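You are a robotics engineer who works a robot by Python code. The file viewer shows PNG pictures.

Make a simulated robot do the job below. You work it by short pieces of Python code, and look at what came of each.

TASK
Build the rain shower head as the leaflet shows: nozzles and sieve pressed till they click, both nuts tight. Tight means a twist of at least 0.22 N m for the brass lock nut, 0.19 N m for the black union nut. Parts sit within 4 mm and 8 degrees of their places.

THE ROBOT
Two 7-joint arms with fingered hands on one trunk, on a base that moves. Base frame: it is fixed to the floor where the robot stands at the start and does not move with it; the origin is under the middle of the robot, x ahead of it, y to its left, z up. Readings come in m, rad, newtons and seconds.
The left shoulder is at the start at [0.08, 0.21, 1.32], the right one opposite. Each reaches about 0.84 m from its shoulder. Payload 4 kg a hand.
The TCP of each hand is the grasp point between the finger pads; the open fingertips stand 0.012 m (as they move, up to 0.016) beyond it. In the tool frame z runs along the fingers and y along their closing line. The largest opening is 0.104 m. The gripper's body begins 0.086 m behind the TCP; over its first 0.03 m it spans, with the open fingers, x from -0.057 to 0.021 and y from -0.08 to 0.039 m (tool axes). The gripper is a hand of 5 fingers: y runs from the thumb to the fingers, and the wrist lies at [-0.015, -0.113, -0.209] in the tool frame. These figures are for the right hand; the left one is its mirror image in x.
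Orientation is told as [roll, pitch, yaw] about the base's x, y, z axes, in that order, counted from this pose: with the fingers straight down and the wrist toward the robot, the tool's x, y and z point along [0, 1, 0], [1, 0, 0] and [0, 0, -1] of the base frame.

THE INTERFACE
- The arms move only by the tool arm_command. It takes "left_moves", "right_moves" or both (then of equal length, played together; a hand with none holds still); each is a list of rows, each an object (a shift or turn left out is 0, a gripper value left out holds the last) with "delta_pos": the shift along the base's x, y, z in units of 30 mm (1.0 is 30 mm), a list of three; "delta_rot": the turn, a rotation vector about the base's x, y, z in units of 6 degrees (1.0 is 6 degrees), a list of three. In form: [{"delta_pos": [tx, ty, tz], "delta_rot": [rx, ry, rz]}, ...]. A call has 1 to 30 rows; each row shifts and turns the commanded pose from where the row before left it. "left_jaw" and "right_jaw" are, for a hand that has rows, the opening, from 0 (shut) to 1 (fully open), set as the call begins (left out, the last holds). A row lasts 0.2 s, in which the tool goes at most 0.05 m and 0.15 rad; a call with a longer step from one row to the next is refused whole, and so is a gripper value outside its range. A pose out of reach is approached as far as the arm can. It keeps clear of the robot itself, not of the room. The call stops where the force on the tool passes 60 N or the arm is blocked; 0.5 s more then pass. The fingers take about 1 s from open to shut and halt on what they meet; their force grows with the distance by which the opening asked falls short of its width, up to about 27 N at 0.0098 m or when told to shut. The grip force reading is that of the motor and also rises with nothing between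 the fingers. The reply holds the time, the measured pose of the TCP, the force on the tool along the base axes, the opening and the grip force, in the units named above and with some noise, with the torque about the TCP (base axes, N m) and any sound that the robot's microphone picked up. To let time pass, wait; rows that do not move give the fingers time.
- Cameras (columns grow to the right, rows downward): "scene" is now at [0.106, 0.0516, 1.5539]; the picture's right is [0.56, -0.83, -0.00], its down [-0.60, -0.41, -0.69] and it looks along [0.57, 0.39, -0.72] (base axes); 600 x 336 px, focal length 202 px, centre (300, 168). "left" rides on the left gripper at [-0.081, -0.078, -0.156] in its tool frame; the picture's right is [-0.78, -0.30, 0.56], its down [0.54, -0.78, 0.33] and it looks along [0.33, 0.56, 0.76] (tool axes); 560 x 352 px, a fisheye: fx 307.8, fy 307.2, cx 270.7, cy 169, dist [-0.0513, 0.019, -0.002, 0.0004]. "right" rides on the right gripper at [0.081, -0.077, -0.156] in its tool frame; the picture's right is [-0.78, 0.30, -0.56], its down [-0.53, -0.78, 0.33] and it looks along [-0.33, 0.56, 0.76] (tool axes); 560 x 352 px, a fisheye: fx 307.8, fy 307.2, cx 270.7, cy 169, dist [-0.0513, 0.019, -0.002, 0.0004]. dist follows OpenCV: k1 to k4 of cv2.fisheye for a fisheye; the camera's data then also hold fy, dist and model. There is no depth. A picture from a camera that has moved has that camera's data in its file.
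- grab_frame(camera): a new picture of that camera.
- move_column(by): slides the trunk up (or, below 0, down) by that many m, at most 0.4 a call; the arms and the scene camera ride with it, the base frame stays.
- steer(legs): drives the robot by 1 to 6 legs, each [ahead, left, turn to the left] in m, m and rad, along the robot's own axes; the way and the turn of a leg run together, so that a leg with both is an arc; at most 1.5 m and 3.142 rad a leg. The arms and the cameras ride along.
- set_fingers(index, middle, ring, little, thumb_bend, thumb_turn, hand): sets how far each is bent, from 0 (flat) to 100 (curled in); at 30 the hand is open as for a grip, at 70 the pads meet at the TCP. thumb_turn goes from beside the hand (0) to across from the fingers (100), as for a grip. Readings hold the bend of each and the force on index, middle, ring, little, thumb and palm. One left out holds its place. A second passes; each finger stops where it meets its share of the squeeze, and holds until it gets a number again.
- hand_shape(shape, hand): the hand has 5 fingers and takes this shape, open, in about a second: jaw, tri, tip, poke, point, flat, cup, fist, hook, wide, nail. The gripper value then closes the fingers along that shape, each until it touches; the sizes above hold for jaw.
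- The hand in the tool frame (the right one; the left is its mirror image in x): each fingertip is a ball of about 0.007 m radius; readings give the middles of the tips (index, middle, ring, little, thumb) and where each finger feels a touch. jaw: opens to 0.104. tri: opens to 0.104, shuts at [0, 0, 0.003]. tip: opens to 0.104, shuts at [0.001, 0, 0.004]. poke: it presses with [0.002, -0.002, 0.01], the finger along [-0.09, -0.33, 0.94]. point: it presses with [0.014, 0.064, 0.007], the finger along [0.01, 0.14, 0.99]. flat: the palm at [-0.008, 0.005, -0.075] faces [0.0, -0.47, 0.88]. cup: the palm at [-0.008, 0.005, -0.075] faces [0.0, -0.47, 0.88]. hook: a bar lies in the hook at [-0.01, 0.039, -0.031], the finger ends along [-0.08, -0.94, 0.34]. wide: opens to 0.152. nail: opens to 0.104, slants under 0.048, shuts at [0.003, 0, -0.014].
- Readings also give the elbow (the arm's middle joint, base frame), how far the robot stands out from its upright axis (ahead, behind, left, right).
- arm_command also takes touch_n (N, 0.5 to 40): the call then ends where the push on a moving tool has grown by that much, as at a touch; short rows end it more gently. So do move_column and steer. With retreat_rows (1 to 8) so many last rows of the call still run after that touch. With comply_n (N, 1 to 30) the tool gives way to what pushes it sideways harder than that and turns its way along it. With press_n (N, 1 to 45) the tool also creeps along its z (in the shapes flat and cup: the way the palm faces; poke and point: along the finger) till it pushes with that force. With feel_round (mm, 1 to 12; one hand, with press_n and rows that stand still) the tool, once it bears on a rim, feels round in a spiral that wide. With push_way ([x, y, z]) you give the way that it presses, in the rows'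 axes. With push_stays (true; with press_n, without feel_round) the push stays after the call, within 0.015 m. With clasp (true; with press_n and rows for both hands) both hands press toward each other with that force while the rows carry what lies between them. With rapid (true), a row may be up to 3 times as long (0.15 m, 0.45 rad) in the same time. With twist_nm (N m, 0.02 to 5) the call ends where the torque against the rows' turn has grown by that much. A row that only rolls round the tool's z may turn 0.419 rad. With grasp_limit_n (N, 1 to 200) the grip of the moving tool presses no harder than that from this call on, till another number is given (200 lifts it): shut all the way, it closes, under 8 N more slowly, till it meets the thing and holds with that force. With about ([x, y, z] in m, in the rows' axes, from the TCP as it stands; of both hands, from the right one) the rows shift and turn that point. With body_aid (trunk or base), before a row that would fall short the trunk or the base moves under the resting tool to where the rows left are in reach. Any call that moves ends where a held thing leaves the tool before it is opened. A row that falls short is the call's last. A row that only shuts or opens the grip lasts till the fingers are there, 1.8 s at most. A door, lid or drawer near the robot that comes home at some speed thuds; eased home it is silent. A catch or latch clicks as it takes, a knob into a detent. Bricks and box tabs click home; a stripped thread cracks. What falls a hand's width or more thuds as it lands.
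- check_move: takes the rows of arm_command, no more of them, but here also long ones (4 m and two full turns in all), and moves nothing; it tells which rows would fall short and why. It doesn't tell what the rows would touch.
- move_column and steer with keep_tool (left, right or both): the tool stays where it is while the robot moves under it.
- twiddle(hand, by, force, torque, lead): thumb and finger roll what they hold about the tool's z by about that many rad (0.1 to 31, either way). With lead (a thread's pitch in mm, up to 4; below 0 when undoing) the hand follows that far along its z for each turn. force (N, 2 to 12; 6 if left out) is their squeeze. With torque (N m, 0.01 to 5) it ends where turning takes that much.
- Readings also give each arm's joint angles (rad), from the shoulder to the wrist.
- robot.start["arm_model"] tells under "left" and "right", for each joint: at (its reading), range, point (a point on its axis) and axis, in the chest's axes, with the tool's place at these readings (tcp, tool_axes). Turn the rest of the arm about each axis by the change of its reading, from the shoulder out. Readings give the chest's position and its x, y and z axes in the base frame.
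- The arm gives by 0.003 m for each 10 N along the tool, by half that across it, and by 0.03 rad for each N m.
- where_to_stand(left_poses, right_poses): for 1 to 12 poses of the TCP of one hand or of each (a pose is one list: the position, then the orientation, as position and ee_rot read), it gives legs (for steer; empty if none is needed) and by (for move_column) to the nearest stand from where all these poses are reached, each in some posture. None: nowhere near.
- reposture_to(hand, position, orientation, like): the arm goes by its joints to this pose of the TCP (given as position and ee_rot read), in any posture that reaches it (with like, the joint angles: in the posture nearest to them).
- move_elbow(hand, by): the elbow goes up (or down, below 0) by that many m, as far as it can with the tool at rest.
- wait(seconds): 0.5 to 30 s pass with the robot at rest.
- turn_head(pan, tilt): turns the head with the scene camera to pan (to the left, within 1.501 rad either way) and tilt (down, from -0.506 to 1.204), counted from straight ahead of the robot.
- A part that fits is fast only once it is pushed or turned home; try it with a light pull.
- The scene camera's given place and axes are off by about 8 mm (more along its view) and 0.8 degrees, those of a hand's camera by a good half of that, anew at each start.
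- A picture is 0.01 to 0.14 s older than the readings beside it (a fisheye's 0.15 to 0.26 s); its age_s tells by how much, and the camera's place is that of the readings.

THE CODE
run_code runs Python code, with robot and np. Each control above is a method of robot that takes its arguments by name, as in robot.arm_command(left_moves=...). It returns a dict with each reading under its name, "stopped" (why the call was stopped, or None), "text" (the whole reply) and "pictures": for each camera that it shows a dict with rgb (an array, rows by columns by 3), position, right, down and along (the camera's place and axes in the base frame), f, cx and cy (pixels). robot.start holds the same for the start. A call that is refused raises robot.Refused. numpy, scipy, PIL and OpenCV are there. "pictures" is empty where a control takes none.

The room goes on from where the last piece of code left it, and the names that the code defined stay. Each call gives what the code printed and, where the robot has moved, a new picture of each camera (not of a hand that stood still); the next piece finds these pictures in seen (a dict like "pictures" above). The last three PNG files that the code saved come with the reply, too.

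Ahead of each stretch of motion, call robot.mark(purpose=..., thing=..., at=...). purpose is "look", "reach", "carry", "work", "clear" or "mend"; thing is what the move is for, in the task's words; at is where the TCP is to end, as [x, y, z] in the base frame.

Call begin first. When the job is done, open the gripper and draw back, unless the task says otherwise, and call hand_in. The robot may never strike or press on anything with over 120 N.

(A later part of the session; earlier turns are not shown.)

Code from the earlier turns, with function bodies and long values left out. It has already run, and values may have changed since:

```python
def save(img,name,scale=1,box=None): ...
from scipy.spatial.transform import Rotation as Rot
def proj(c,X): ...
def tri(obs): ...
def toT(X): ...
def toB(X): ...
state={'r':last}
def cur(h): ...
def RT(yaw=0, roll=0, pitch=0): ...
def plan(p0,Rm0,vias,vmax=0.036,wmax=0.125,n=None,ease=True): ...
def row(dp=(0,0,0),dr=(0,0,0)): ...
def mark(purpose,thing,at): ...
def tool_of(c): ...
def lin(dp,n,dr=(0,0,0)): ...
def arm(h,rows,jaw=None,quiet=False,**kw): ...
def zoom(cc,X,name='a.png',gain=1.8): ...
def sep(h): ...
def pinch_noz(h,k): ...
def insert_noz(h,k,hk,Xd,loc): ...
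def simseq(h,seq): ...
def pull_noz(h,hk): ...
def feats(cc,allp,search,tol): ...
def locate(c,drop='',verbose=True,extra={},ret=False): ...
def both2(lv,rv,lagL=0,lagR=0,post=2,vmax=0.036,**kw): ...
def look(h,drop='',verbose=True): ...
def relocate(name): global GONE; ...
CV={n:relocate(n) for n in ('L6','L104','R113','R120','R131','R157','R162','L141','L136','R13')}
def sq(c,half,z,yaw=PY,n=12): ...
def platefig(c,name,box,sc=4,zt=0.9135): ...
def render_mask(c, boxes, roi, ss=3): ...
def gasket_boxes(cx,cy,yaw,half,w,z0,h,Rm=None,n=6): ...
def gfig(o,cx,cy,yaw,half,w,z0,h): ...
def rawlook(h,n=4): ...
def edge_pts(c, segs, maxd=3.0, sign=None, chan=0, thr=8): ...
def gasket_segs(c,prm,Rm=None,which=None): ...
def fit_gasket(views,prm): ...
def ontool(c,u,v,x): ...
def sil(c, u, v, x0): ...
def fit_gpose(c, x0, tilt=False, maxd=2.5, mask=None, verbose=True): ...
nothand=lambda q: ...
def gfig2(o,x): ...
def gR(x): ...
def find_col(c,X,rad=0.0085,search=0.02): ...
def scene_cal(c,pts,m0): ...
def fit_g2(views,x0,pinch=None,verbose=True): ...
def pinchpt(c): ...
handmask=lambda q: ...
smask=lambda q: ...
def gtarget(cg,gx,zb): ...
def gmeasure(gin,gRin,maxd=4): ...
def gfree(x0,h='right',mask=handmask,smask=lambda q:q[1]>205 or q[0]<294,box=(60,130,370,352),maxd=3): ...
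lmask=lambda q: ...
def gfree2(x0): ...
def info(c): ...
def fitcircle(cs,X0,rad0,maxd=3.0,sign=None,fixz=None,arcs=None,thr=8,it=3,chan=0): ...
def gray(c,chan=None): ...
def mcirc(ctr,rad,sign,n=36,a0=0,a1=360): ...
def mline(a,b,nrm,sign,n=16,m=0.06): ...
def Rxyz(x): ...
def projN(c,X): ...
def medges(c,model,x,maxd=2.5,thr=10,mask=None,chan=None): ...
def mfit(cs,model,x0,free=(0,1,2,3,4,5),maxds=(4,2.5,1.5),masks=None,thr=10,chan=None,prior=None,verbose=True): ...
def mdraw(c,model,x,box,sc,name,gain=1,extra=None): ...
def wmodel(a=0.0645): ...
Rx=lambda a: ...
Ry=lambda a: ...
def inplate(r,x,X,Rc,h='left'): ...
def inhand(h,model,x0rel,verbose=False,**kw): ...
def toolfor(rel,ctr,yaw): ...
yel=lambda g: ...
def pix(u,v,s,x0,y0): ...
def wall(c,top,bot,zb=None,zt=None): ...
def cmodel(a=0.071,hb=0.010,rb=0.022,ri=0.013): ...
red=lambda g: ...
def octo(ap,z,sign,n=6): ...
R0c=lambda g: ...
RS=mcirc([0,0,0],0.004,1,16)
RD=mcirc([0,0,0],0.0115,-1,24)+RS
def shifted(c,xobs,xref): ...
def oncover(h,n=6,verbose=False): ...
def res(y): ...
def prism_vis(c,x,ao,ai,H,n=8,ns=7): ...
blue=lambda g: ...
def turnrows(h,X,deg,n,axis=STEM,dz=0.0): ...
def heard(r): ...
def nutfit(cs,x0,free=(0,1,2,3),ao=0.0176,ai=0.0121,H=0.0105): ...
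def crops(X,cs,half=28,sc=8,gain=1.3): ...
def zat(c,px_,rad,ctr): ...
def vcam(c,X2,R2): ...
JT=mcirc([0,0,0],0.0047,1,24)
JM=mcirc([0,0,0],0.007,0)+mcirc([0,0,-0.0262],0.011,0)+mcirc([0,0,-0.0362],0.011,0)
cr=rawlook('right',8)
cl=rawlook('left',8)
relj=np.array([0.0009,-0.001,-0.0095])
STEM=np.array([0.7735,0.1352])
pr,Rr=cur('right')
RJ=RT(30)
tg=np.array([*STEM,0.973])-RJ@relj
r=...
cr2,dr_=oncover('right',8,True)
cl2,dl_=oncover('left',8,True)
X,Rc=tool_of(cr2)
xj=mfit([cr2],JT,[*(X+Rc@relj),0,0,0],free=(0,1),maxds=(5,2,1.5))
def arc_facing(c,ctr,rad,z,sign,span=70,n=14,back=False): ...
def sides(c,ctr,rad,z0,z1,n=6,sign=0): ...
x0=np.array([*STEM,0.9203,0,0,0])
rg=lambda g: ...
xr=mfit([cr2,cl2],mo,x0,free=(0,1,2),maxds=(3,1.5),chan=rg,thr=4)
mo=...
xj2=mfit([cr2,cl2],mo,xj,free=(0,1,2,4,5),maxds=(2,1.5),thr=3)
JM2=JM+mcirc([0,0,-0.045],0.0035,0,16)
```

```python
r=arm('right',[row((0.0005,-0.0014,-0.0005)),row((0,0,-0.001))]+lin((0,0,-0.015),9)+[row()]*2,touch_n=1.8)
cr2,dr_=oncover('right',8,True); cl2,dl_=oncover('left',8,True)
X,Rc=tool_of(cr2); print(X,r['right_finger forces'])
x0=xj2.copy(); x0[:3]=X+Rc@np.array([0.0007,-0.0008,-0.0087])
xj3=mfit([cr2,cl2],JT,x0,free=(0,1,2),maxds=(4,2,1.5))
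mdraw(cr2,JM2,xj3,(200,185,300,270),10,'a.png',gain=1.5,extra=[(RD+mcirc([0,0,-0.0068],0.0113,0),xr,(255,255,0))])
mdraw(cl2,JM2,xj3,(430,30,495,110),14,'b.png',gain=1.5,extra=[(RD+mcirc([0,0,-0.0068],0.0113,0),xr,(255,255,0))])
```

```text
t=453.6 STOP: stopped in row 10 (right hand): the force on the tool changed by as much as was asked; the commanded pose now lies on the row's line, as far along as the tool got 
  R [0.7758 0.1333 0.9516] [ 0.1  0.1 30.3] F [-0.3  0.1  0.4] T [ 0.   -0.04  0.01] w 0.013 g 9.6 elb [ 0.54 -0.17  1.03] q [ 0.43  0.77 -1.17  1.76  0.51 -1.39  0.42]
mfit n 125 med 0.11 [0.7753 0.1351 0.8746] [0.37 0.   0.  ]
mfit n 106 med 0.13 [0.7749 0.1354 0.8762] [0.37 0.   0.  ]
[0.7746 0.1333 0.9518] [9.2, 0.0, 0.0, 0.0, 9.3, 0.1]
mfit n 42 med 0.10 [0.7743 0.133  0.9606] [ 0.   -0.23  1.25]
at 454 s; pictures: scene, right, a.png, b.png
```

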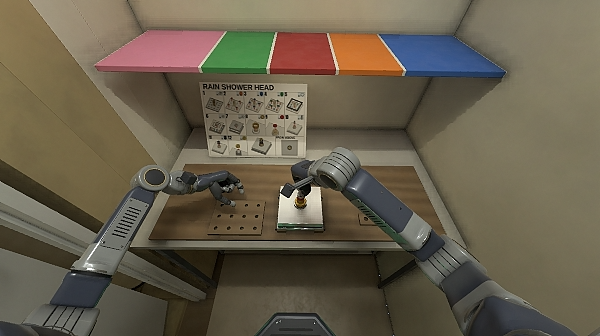

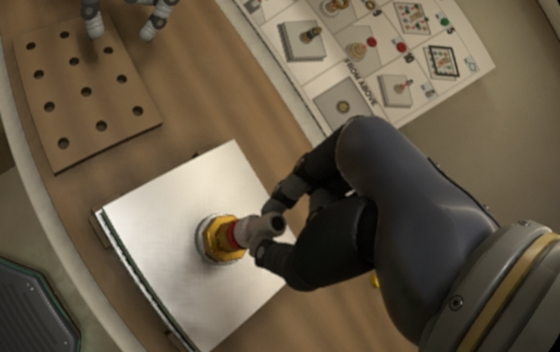

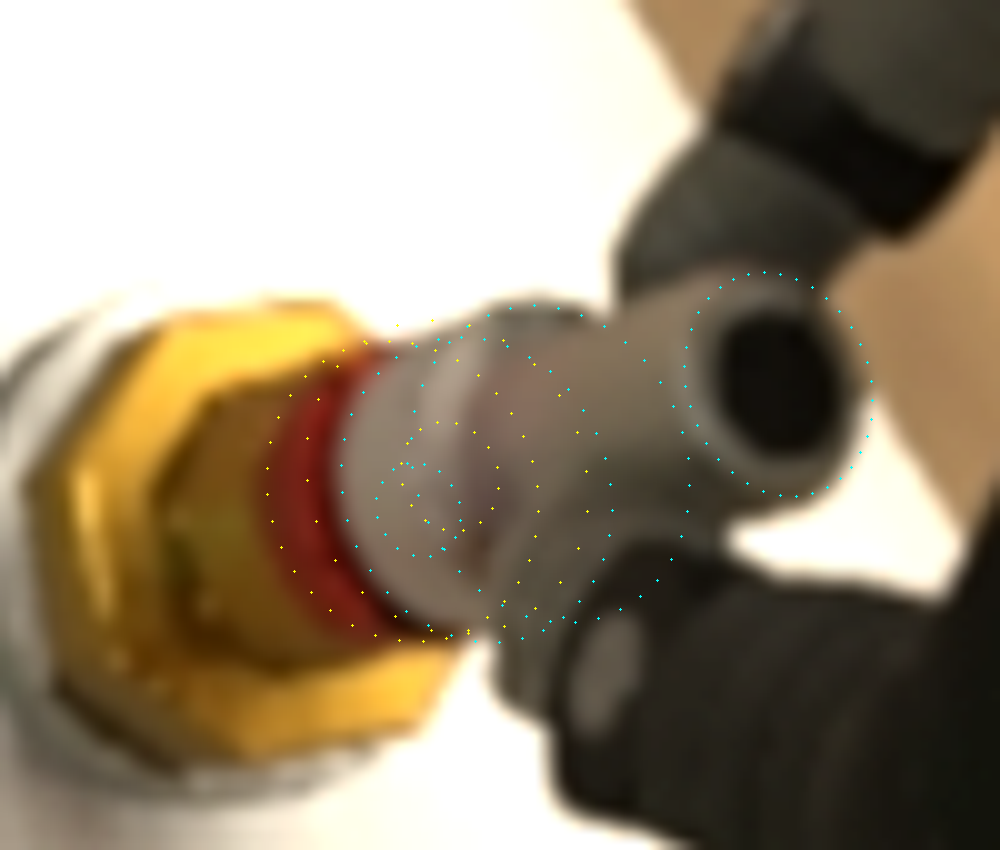

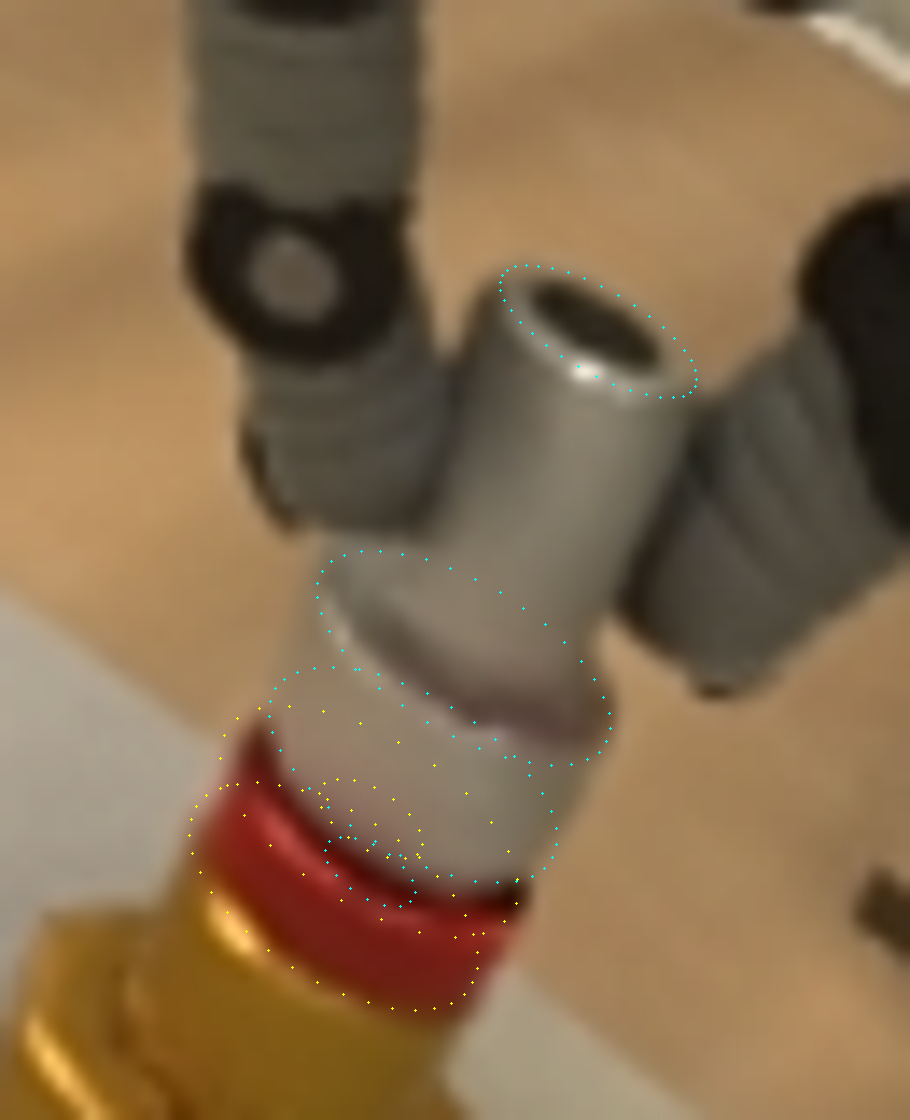

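```python
r=arm('right',[row((0.0002,0.0007,-0.001)),row((0,0,-0.001)),row(),row(),row()],press_n=3)
cr2,dr_=oncover('right',8,True); cl2,dl_=oncover('left',8,True)
X,Rc=tool_of(cr2); print(X,r['right_finger forces'],r['right_mean force'])
x0=xj2.copy(); x0[:3]=X+Rc@np.array([0.0007,-0.0008,-0.0087])
xj3=mfit([cr2,cl2],JT,x0,free=(0,1,2),maxds=(4,2,1.5))
save(np.clip(cr2['rgb']*1.5,0,255).astype(np.uint8),'a.png',10,(200,185,300,270))
save(np.clip(cl2['rgb']*1.5,0,255).astype(np.uint8),'b.png',14,(430,40,495,120))
# union nut and sieve from stored views
UN=toT(tri([(CV['Lover'],*pix(243,150,9,328,68)),(CV['Rj'],227.2,8.3)])); print('UN',UN)
SV=toT(tri([(CV['Lover'],*pix(235,165,14,369,45)),(CV['R157'],*pix(1163-896,153,14,304,47)),(CV['Rj'],281.5,51.0)])); print('SV',SV)
```

```text
t=454.9  
  R [0.7757 0.1339 0.9506] [ 0.1  0.1 30.3] F [ 0.2 -0.2  2.6] T [ 0.    0.   -0.02] w 0.013 g 9.8 elb [ 0.54 -0.17  1.03] q [ 0.43  0.77 -1.17  1.75  0.5  -1.39  0.42]
mfit n 115 med 0.09 [0.775  0.1346 0.874 ] [0.37 0.   0.  ]
mfit n 114 med 0.27 [0.7734 0.1377 0.8783] [0.44 0.   0.  ]
[0.7748 0.1344 0.9514] [9.1, 0.0, 0.0, 0.0, 9.5, 0.0] [0.13, -0.79, 3.53]
mfit n 41 med 0.13 [0.7751 0.1339 0.9594] [ 0.   -0.23  1.25]
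Traceback (most recent call last):
  File "code171", line 9, in <module>
    UN=toT(tri([(CV['Lover'],*pix(243,150,9,328,68)),(CV['Rj'],227.2,8.3)])); print('UN',UN)
  File "code5", line 4, in toT
    def toT(X): return np.asarray(X)@Rz(HD)
                       ~~~~~~~~~~^^^
ValueError: setting an array element with a sequence. The requested array has an inhomogeneous shape after 1 dimensions. The detected shape was (2,) + inhomogeneous part.
at 455 s; pictures: scene, a.png, b.png
```

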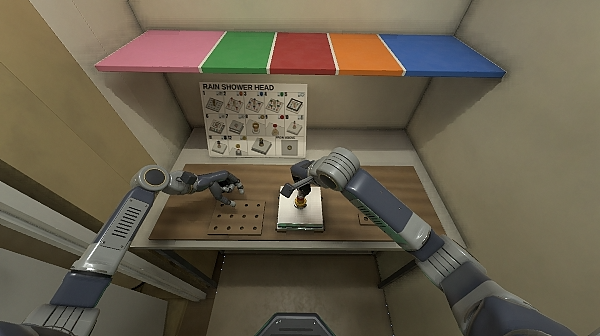

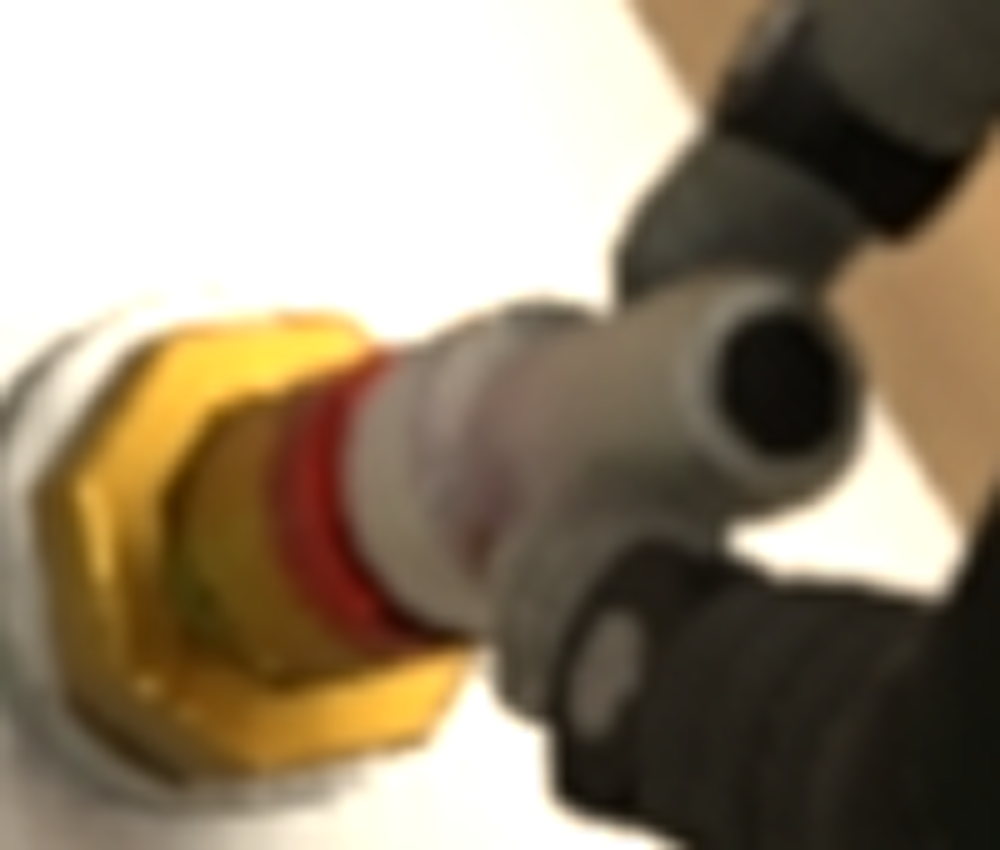

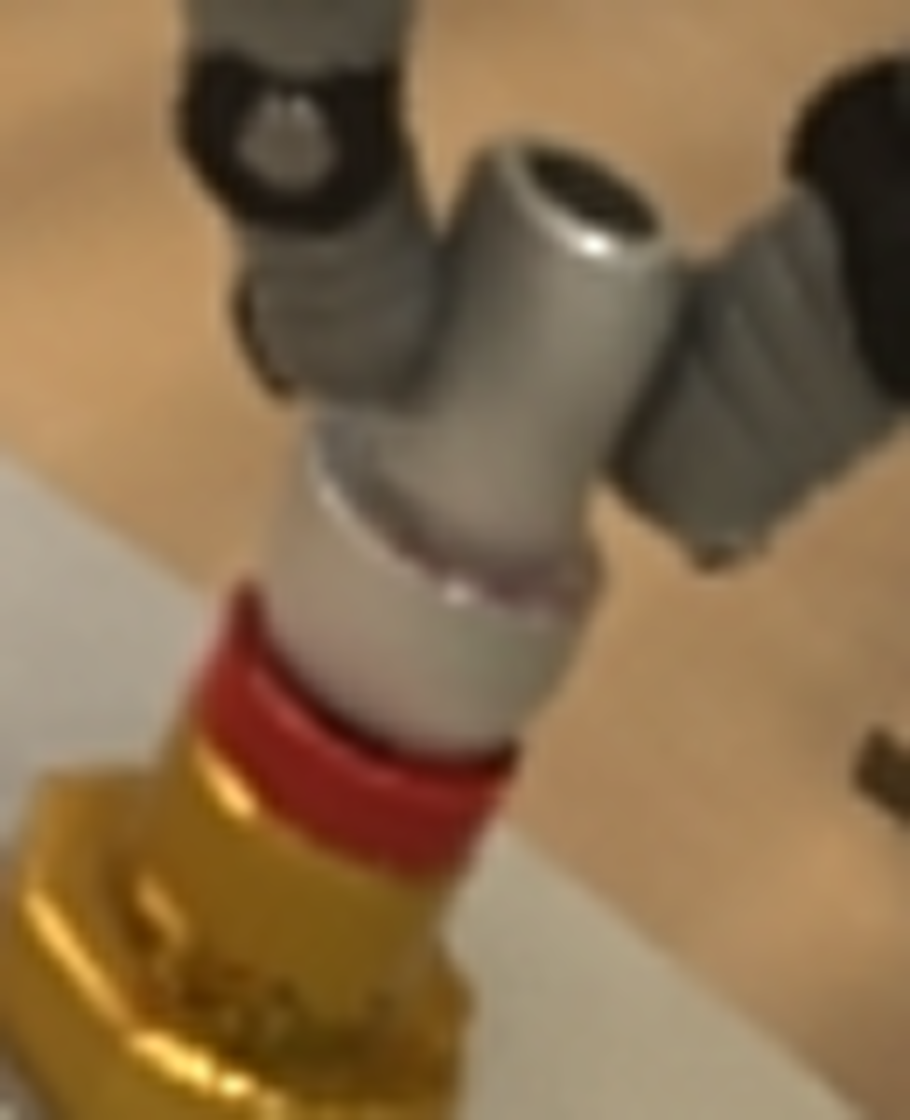

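```python
def triT(obs):
    t=tri(obs); return toT(t[0]),t[1]
UN,e=triT([(CV['Lover'],*pix(243,150,9,328,68)),(CV['Rj'],227.2,8.3)]); print('UN',UN,e)
SV,e=triT([(CV['Lover'],*pix(235,165,14,369,45)),(CV['R157'],*pix(1163-896,153,14,304,47)),(CV['Rj'],281.5,51.0)]); print('SV',SV,e)
cs=[CV['Lover'],CV['Lres'],CV['Rj']]
best=[]
for H in (0.032,0.035,0.038):
  for y0 in (0,15,30):
    x=np.array([UN[0],UN[1],0.8324+H,np.radians(y0),0,0])
    for md in (3,2):
        mo={i:[e for e in prism_vis(c,x,0.0155,0.008,H) if np.hypot(*e[0][:2])>0.012] for i,c in enumerate(cs)}
        x=mfit(cs,mo,x,free=(0,1,2,3),maxds=(md,),thr=8,verbose=False)
    Rm=Rxyz(x); rs=np.array([(np.ravel(proj(c,toB(x[:3]+Rm@P_)))-q)@n for c,P_,q,n in state['obs']])
    best.append(((np.abs(rs)<0.4).sum(),H,x)); print(H,y0,best[-1][0],len(rs),np.round(x[:3],4),np.round(np.degrees(x[3]),1))
_,HU,xu=max(best,key=lambda t:t[0])
UM=octo(0.0155,0,0)+octo(0.0155,-HU,0)+octo(0.008,0,0,3)
mdraw(CV['Lover'],UM,xu,(328,66,384,124),14,'a.png',gain=2)
mdraw(CV['Lres'],UM,xu,(292,50,348,106),14,'b.png',gain=2)
```

```text
UN [0.9058 0.0155 0.8672] [[-0.0, -0.8], [-0.7, 0.3]]
SV [ 0.9584 -0.0551  0.842 ] [[-0.9, -0.8], [0.2, 1.1], [0.0, 0.2]]
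0.032 0 56 148 [0.9061 0.0159 0.8657] -6.7
0.032 15 41 141 [0.9061 0.0164 0.8656] 16.0
0.032 30 62 147 [0.9062 0.0158 0.8657] 31.3
0.035 0 65 153 [0.9074 0.017  0.8663] -14.5
0.035 15 62 146 [0.9061 0.017  0.8673] 23.5
0.035 30 66 154 [0.9077 0.017  0.8661] 30.7
0.038 0 38 144 [0.9062 0.017  0.8685] -33.2
0.038 15 35 142 [0.9065 0.0165 0.8677] 48.5
0.038 30 45 126 [0.9069 0.0172 0.8681] 31.8
at 455 s; pictures: a.png, b.png
```

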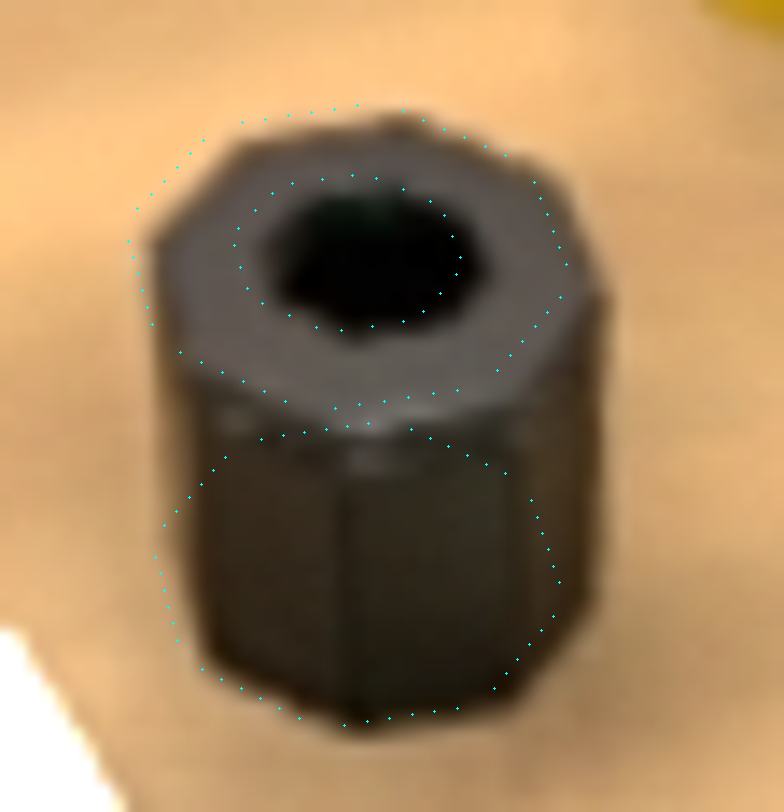

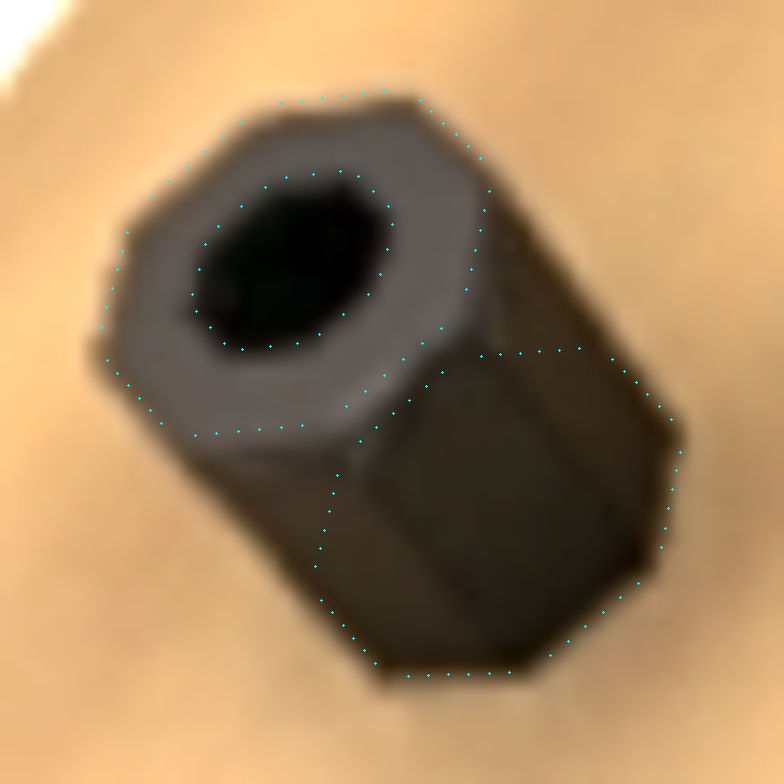

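```python
UN=np.array([0.9063,0.016,0.867])
mark('clear','chrome ball joint',np.array([0.79,0.11,0.965]))
r=arm('right',[row((0,0,0.0008)),row()],jaw=0.42)
print(r['right_finger forces'])
mark('reach','black union nut',np.array([UN[0],UN[1],0.866]))
pr,Rr=cur('right'); RU=RT(31)
r=arm('right',plan(pr,Rr,[(pr+[0.005,-0.009,0.008],Rr),(np.array([0.83,0.07,0.955]),RU),(np.array([0.898,0.021,0.91]),RU),(np.array([UN[0],UN[1],0.884]),RU)],vmax=0.036)+[row()]*3)
cr=rawlook('right',8); CV['Ru']=cr; cl2,dl_=oncover('left',8,True); CV['Lv2']=cl2
save(np.clip(cr['rgb']*1.6,0,255).astype(np.uint8),'a.png',7,(190,140,340,290))
save(np.clip(cl2['rgb']*1.3,0,255).astype(np.uint8),'b.png',9,(370,10,495,130))
```

```text
t=456.5  
  R [0.7755 0.1344 0.9502] [ 0.1  0.1 30.3] F [ 0.5  0.6 -0.5] T [-0.01 -0.02  0.02] w 0.0431 g 0.0 elb [ 0.54 -0.17  1.03] q [ 0.43  0.77 -1.17  1.75  0.5  -1.39  0.42]
[0.0, 0.1, 0.0, 0.0, 0.0, 0.1]
t=458.8  
  R [0.9062 0.0138 0.883 ] [-0.2  0.1 30.9] F [-0.1  0.2 -0.4] T [ 0.    0.   -0.01] w 0.0431 g 0.0 elb [ 0.55 -0.19  1.04] q [ 0.52  0.86 -1.04  1.2   0.79 -1.04 -0.13]
mfit n 117 med 0.27 [0.7736 0.1371 0.8777] [0.57 0.   0.  ]
at 459 s; pictures: scene, right, a.png, b.png
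```

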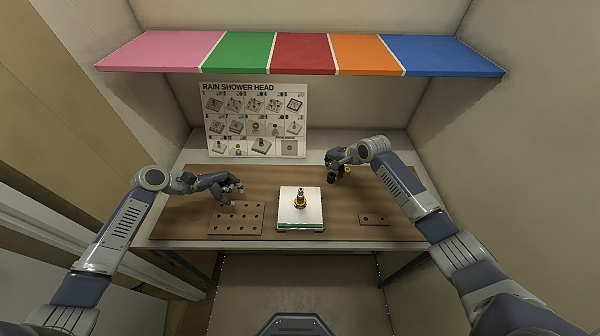

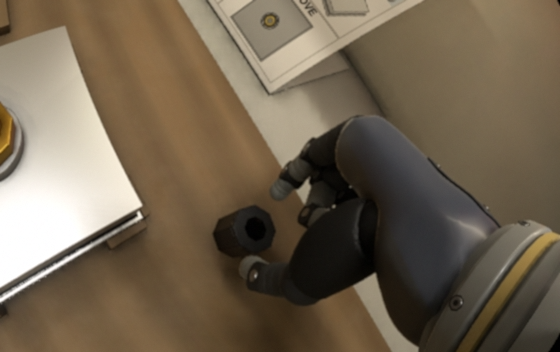

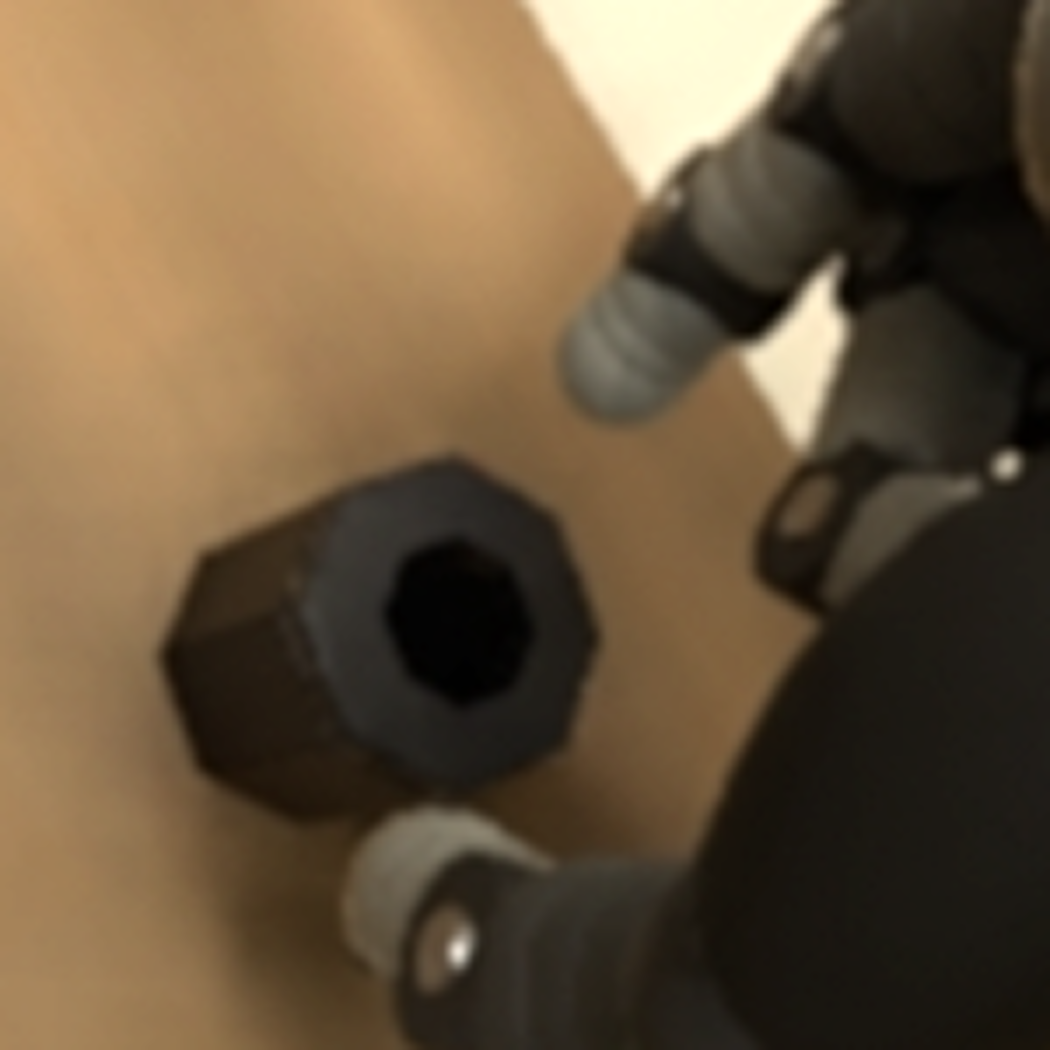

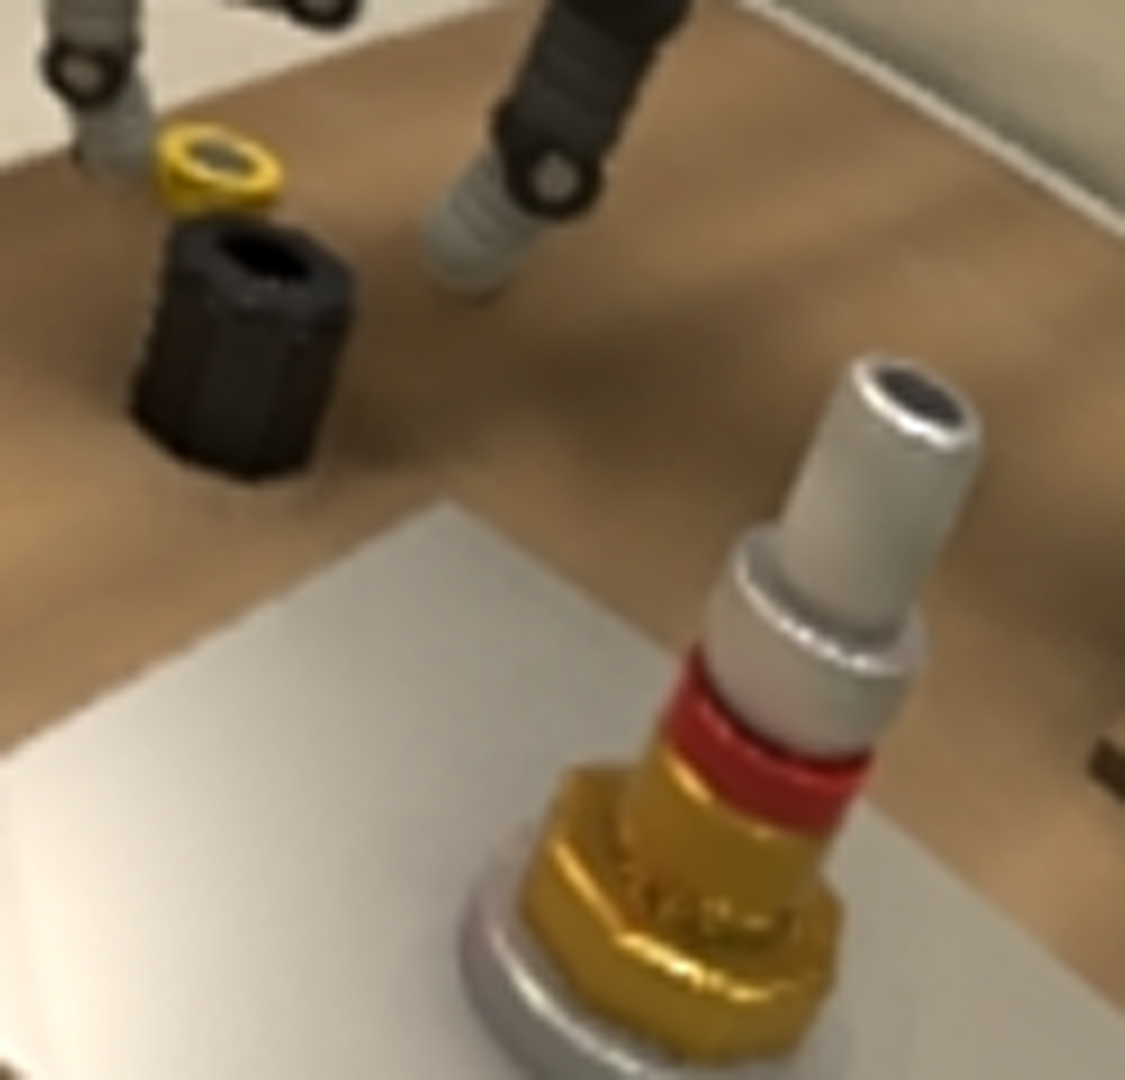

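```python
def ufit(cs,x0,ao=0.016,H=0.034,free=(0,1,2,3),mds=(4,2.5,1.5),verbose=True,hole=True,thr=6):
    x=np.array(x0,float)
    for md in mds:
        mo={}
        for i,c in enumerate(cs):
            m=[e for e in prism_vis(c,x,ao,0.0078,H) if np.hypot(*e[0][:2])>0.012]
            cp=Rxyz(x).T@(toT(np.array(c['position']))-x[:3]); d=cp[:2]/np.linalg.norm(cp[:2]); t=np.array([-d[1],d[0]])
            V=np.array([[np.cos(a),np.sin(a)] for a in np.radians(22.5+45*np.arange(8))])*ao/np.cos(np.pi/8)
            for sg in (1,-1):
                vv=V[np.argmax(sg*(V@t)/np.linalg.norm(cp[:2]-V,axis=1))]
                m+=mline([*vv,-H],[*vv,0],[*(sg*t),0],1,10,0.1)
            m=[(a,b,n_,1) for a,b,n_,s_ in m]
            if hole: m+=octo(0.0078,0,1,3)
            mo[i]=m
        x=mfit(cs,mo,x,free=free,maxds=(md,),thr=thr,verbose=(verbose and md==mds[-1]))
    return x
for ao in (0.0155,0.016):
    for H in (0.033,0.035):
        print(ao,H,end=' '); x=ufit([cr],[0.9063,0.016,0.8324+H,np.radians(31),0,0],ao,H,free=(0,1,3))
xu=ufit([cr],[0.9063,0.016,0.8664,np.radians(31),0,0],0.0158,0.034,free=(0,1,3))
UM=octo(0.0158,0,0)+octo(0.0158,-0.034,0)+octo(0.0078,0,0,3)
mdraw(cr,UM,xu,(205,195,285,270),12,'a.png',gain=2)
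p,Rm=cur('right'); RU=RT(np.degrees(xu[3]))
tg=np.array([xu[0],xu[1],0.8664-0.005+0.0035])-RU@np.array([0.0005,0,0])
r=arm('right',plan(p,Rm,[(tg,RU)],vmax=0.008)+[row()]*3)
cr=rawlook('right',8); X,Rc=tool_of(cr)
xu=ufit([cr],xu,0.0158,0.034,free=(0,1,3)); inplate(r,xu,X,Rc,'right')
mdraw(cr,UM,xu,(210,160,330,290),8,'b.png',gain=2)
```

```text
0.0155 0.033 mfit n 88 med 0.32 [0.9065 0.0149 0.8654] [30.37  0.    0.  ]
0.0155 0.035 mfit n 90 med 0.24 [0.9055 0.015  0.8674] [30.78  0.    0.  ]
0.016 0.033 mfit n 92 med 0.21 [0.9064 0.0146 0.8654] [32.36  0.    0.  ]
0.016 0.035 mfit n 92 med 0.45 [0.9056 0.0149 0.8674] [35.4  0.   0. ]
mfit n 91 med 0.16 [0.9061 0.0148 0.8664] [31.82  0.    0.  ]
t=460.3  
  R [0.9056 0.0159 0.8657] [-0.1  0.2 31.9] F [-0.4  0.1 -0.3] T [ 0.03 -0.03 -0.01] w 0.0431 g 0.0 elb [ 0.55 -0.19  1.04] q [ 0.51  0.83 -1.04  1.16  0.8  -1.   -0.18]
mfit n 76 med 0.24 [0.9062 0.0153 0.8664] [30.81  0.    0.  ]
 tips [array([28.8,  1.1, -4.4]), array([-3.7, -8.1, 46.7]), array([-30.1,  -1. ,  -3.5])]  touch []
at 460 s; pictures: scene, right, a.png, b.png
```

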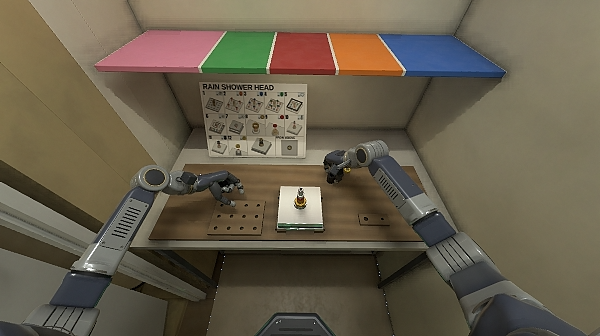

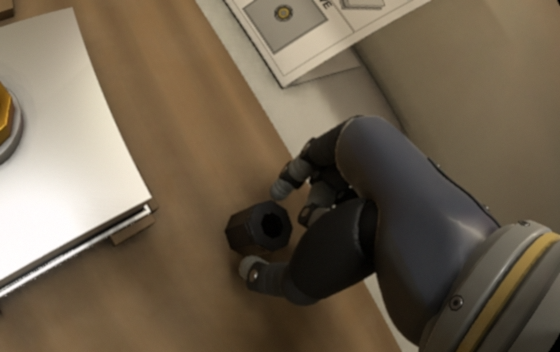

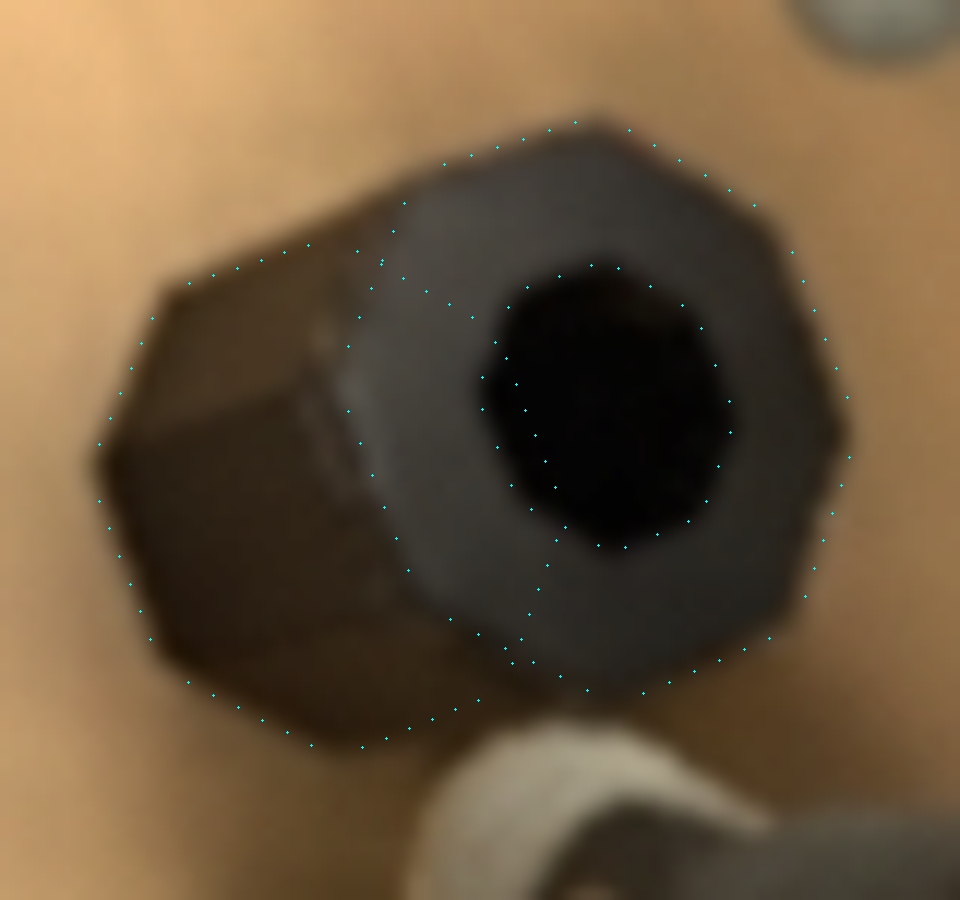

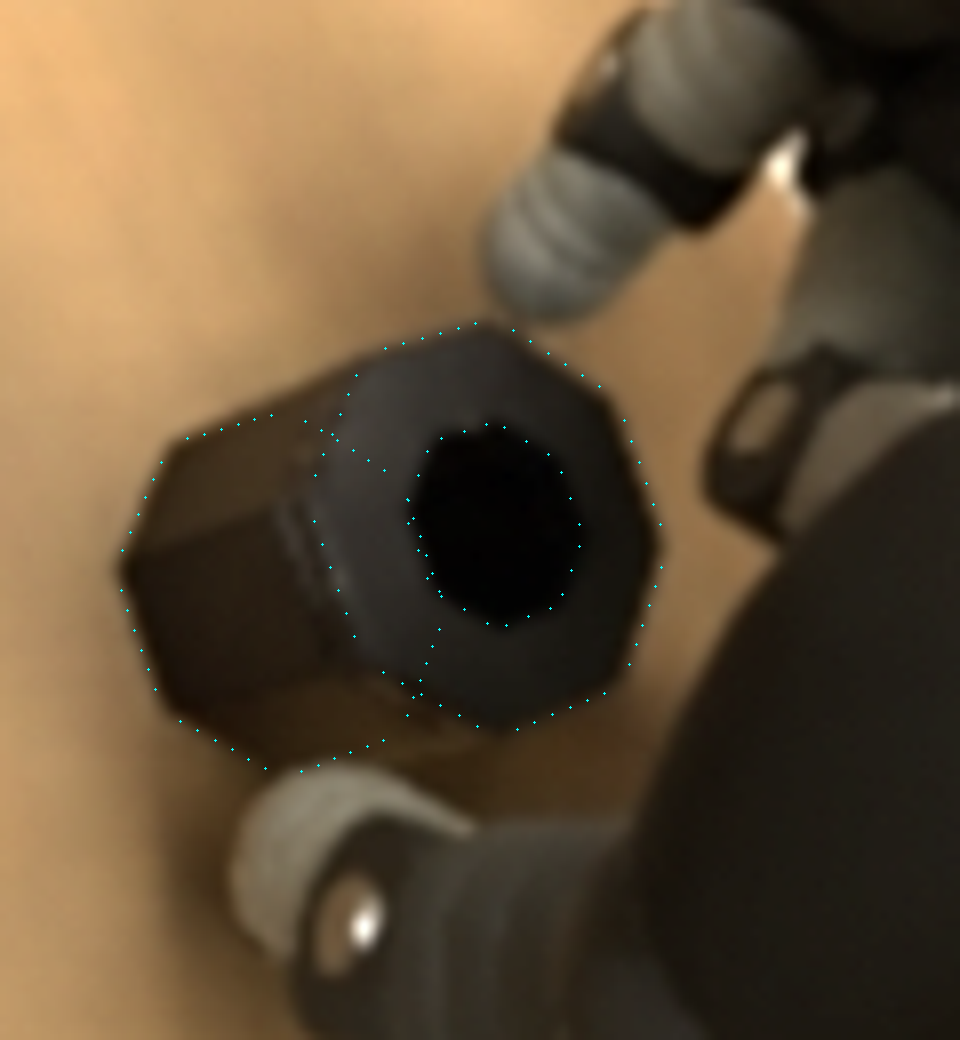

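```python
r=arm('right',[row((0,0,-0.0015))]+[row()]*5,jaw=0.0,grasp_limit_n=9)
print(r['right_finger forces'])
cr=rawlook('right',8); X,Rc=tool_of(cr)
xu=ufit([cr],xu,0.0158,0.034,free=(0,1,3)); inplate(r,xu,X,Rc,'right')
relu=(Rc.T@(xu[:3]-X),Rc.T@Rxyz(xu)); print(relu[0])
mark('carry','black union nut',np.array([STEM[0],STEM[1],0.94]))
STEM=np.array([0.7744,0.1343])
pr,Rr=cur('right'); RU=RT(40)
tg=np.array([*STEM,0.9594+0.034+0.006])-RU@relu[0]
r=arm('right',plan(pr,Rr,[(pr+[0,0,0.015],Rr),(np.array([0.875,0.04,0.955]),RT(34)),(tg+[0.022,-0.02,0.006],RU),(tg,RU)],vmax=0.03)+[row()]*3)
cr2,dr_=oncover('right',8,True); cl2,dl_=oncover('left',8,True)
X,Rc=tool_of(cr2); print(X,r['right_finger forces'])
Rw=Rc@relu[1]; e=Rot.from_matrix(Rw).as_euler('xyz'); x0=np.array([*(X+Rc@relu[0]),e[2],e[0],e[1]]); print(x0)
mdraw(cr2,UM,x0,(170,170,310,290),7,'a.png',gain=1.5)
mdraw(cl2,UM,x0,(420,0,520,130),8,'b.png',gain=1.5)
```

```text
t=462.0  
  R [0.9063 0.0149 0.8657] [-0.1  0.2 31.9] F [ 0.3  0.2 -0.3] T [ 0.    0.03 -0.02] w 0.0277 g 9.6 elb [ 0.55 -0.19  1.04] q [ 0.51  0.83 -1.04  1.16  0.8  -1.   -0.18]
[8.1, 0.0, 0.0, 0.0, 8.1, 0.1]
mfit n 73 med 0.19 [0.9052 0.0125 0.8664] [31.7  0.   0. ]
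 tips [array([21. ,  1.7, -4.6]), array([-1.2, -6.4, 54.5]), array([-20.5,   1.2,  -3.6])]  touch [array([16.1,  1.4, -5.8]), None, None, None, array([-15.9,   1.4,  -3.6])]
[-0.0014 -0.0022 -0.0007]
t=464.7  
  R [0.7758 0.1363 0.9987] [ 0.1  0.1 40.2] F [-0.7  0.6 -0.2] T [ 0.01 -0.    0.01] w 0.0277 g 9.1 elb [ 0.57 -0.18  1.06] q [ 0.42  0.91 -1.1   1.76  0.74 -1.43  0.28]
mfit n 124 med 0.07 [0.7755 0.1344 0.8754] [0.44 0.   0.  ]
mfit n 110 med 0.17 [0.775  0.1354 0.8762] [0.38 0.   0.  ]
[0.7744 0.137  0.9981] [8.1, 0.0, 0.1, 0.1, 8.2, 0.0]
[ 0.7736  0.1345  0.9988  0.6972  0.004  -0.002 ]
at 465 s; pictures: scene, right, a.png, b.png
```

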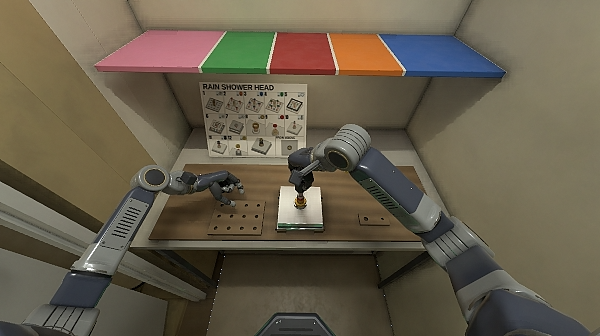

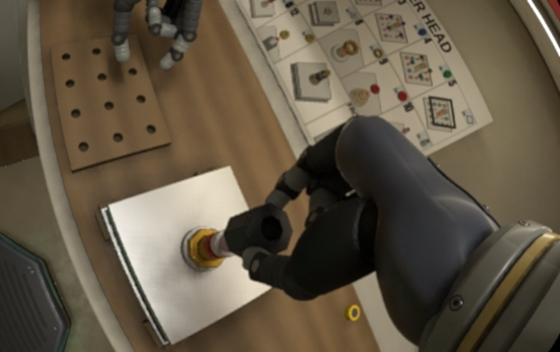

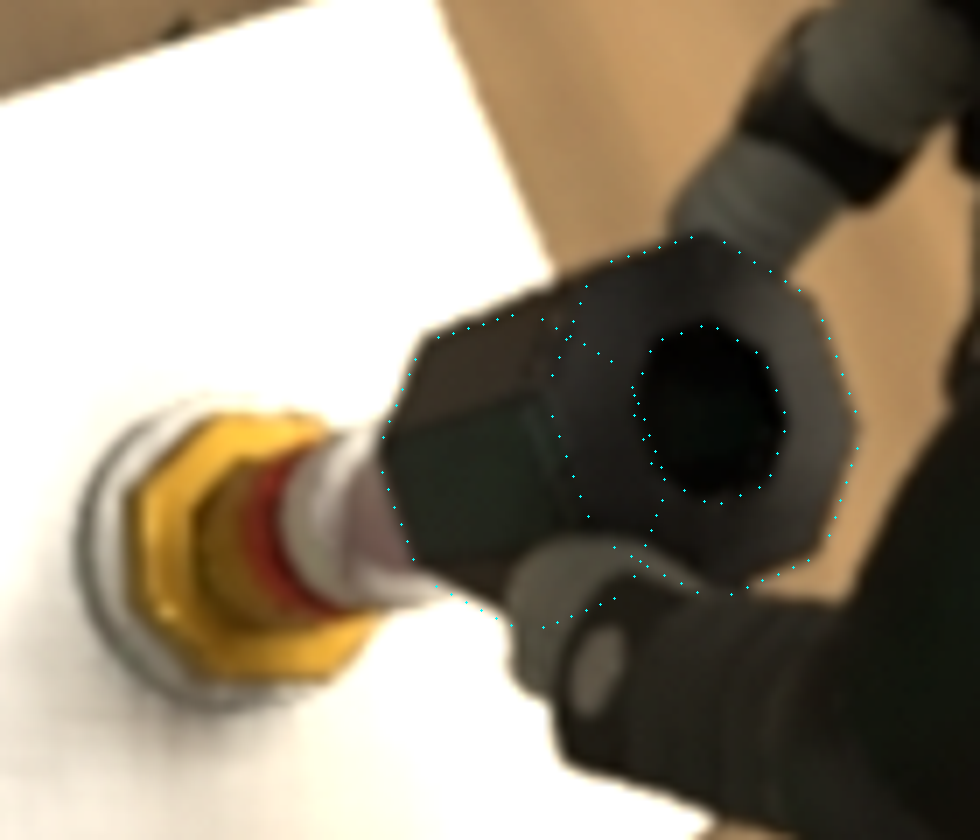

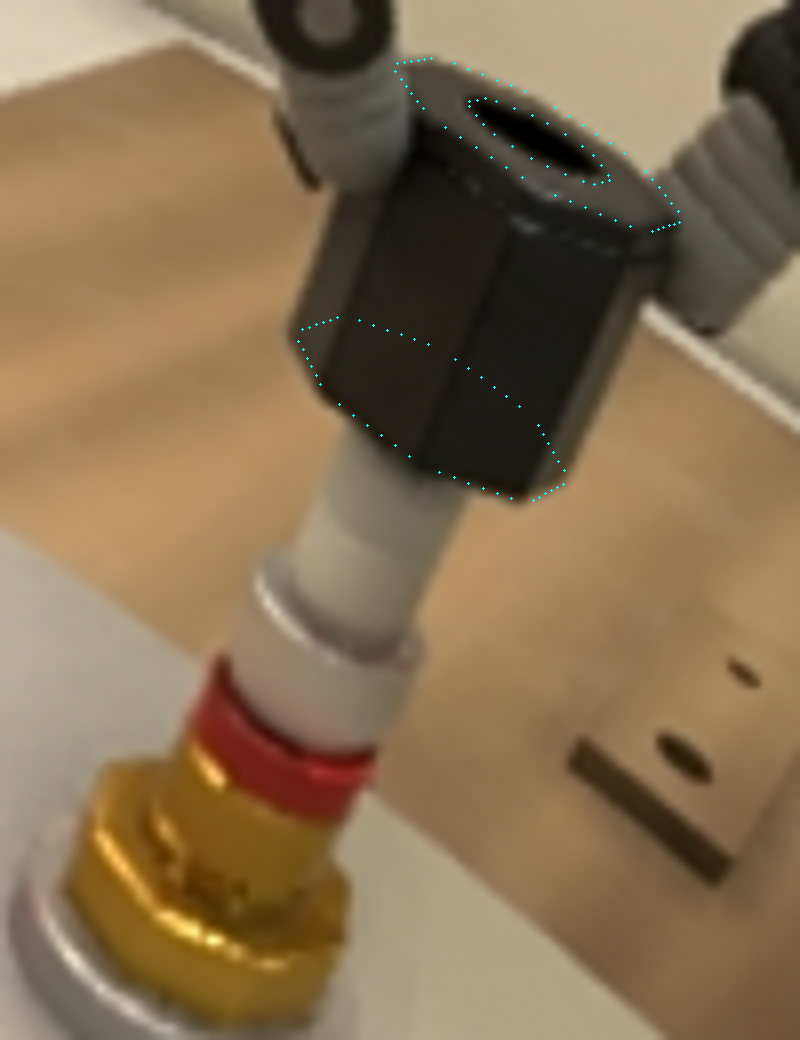

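```python
def flangefit(cs,x0=None):
    x0=np.array([*STEM,0.9594,0,0,0]) if x0 is None else x0
    mo={i:arc_facing(c,STEM,0.011,-0.038,0,75,16)+sides(c,STEM,0.011,-0.036,-0.028,5) for i,c in enumerate(cs)}
    return mfit(cs,mo,x0,free=(0,1),maxds=(2,1.5),thr=3)
def resfit(cs):
    mo={i:arc_facing(c,STEM,0.0113,-0.0068,-1,80,20)+sides(c,STEM,0.0113,-0.006,-0.001,4,-1) for i,c in enumerate(cs)}
    return mfit(cs,mo,[*STEM,0.9203,0,0,0],free=(0,1,2),maxds=(3,1.5),chan=rg,thr=4)
xf=flangefit([cr2,cl2]); xr=resfit([cr2,cl2])
xu=ufit([cr2,cl2],x0,0.0158,0.034,free=(0,1,2,3,4,5))
bot=xu[:3]+Rxyz(xu)@[0,0,-0.034]; print('bottom',bot)
d=(xf[:2]+xr[:2])/2-bot[:2]
r=arm('right',plan(*cur('right'),[(cur('right')[0]+[d[0],d[1],0.9375-bot[2]],cur('right')[1])],vmax=0.01)+[row()]*3)
cr2,dr_=oncover('right',8,True); cl2,dl_=oncover('left',8,True); X,Rc=tool_of(cr2)
xu[2]+=0.9375-bot[2]; xu[:2]+=d
xu=ufit([cr2,cl2],xu,0.0158,0.034,free=(0,1,2,3,4,5)); bot=xu[:3]+Rxyz(xu)@[0,0,-0.034]; print('bottom',bot)
xf=flangefit([cr2,cl2]); xr=resfit([cr2,cl2])
mdraw(cr2,UM,xu,(170,170,310,290),7,'a.png',gain=1.5,extra=[(mcirc([0,0,-0.038],0.011,0),xf,(255,255,0))])
mdraw(cl2,UM,xu,(420,20,510,130),10,'b.png',gain=1.5,extra=[(mcirc([0,0,-0.038],0.011,0),xf,(255,255,0))])
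```

```text
mfit n 34 med 0.46 [0.775  0.1334 0.9594] [0. 0. 0.]
mfit n 55 med 0.18 [0.7736 0.1344 0.9203] [0. 0. 0.]
mfit n 172 med 0.16 [0.774  0.1348 0.9985] [39.89  1.07 -0.58]
bottom [0.7739 0.1355 0.9645]
t=466.2  
  R [0.7753 0.1337 0.9721] [ 0.1  0.1 40.2] F [-0.4  0.5  0.1] T [-0.    0.02 -0.04] w 0.0276 g 9.1 elb [ 0.55 -0.18  1.04] q [ 0.45  0.84 -1.14  1.74  0.69 -1.38  0.25]
mfit n 116 med 0.11 [0.7747 0.1333 0.8752] [0.4 0.  0. ]
mfit n 108 med 0.17 [0.7748 0.1353 0.8762] [0.39 0.   0.  ]
mfit n 174 med 0.20 [0.7745 0.1333 0.972 ] [40.08  1.05 -0.57]
bottom [0.7744 0.134  0.938 ]
mfit n 39 med 0.55 [0.7743 0.1317 0.9594] [0. 0. 0.]
mfit n 53 med 0.19 [0.7736 0.1345 0.9201] [0. 0. 0.]
at 466 s; pictures: scene, right, a.png, b.png
```

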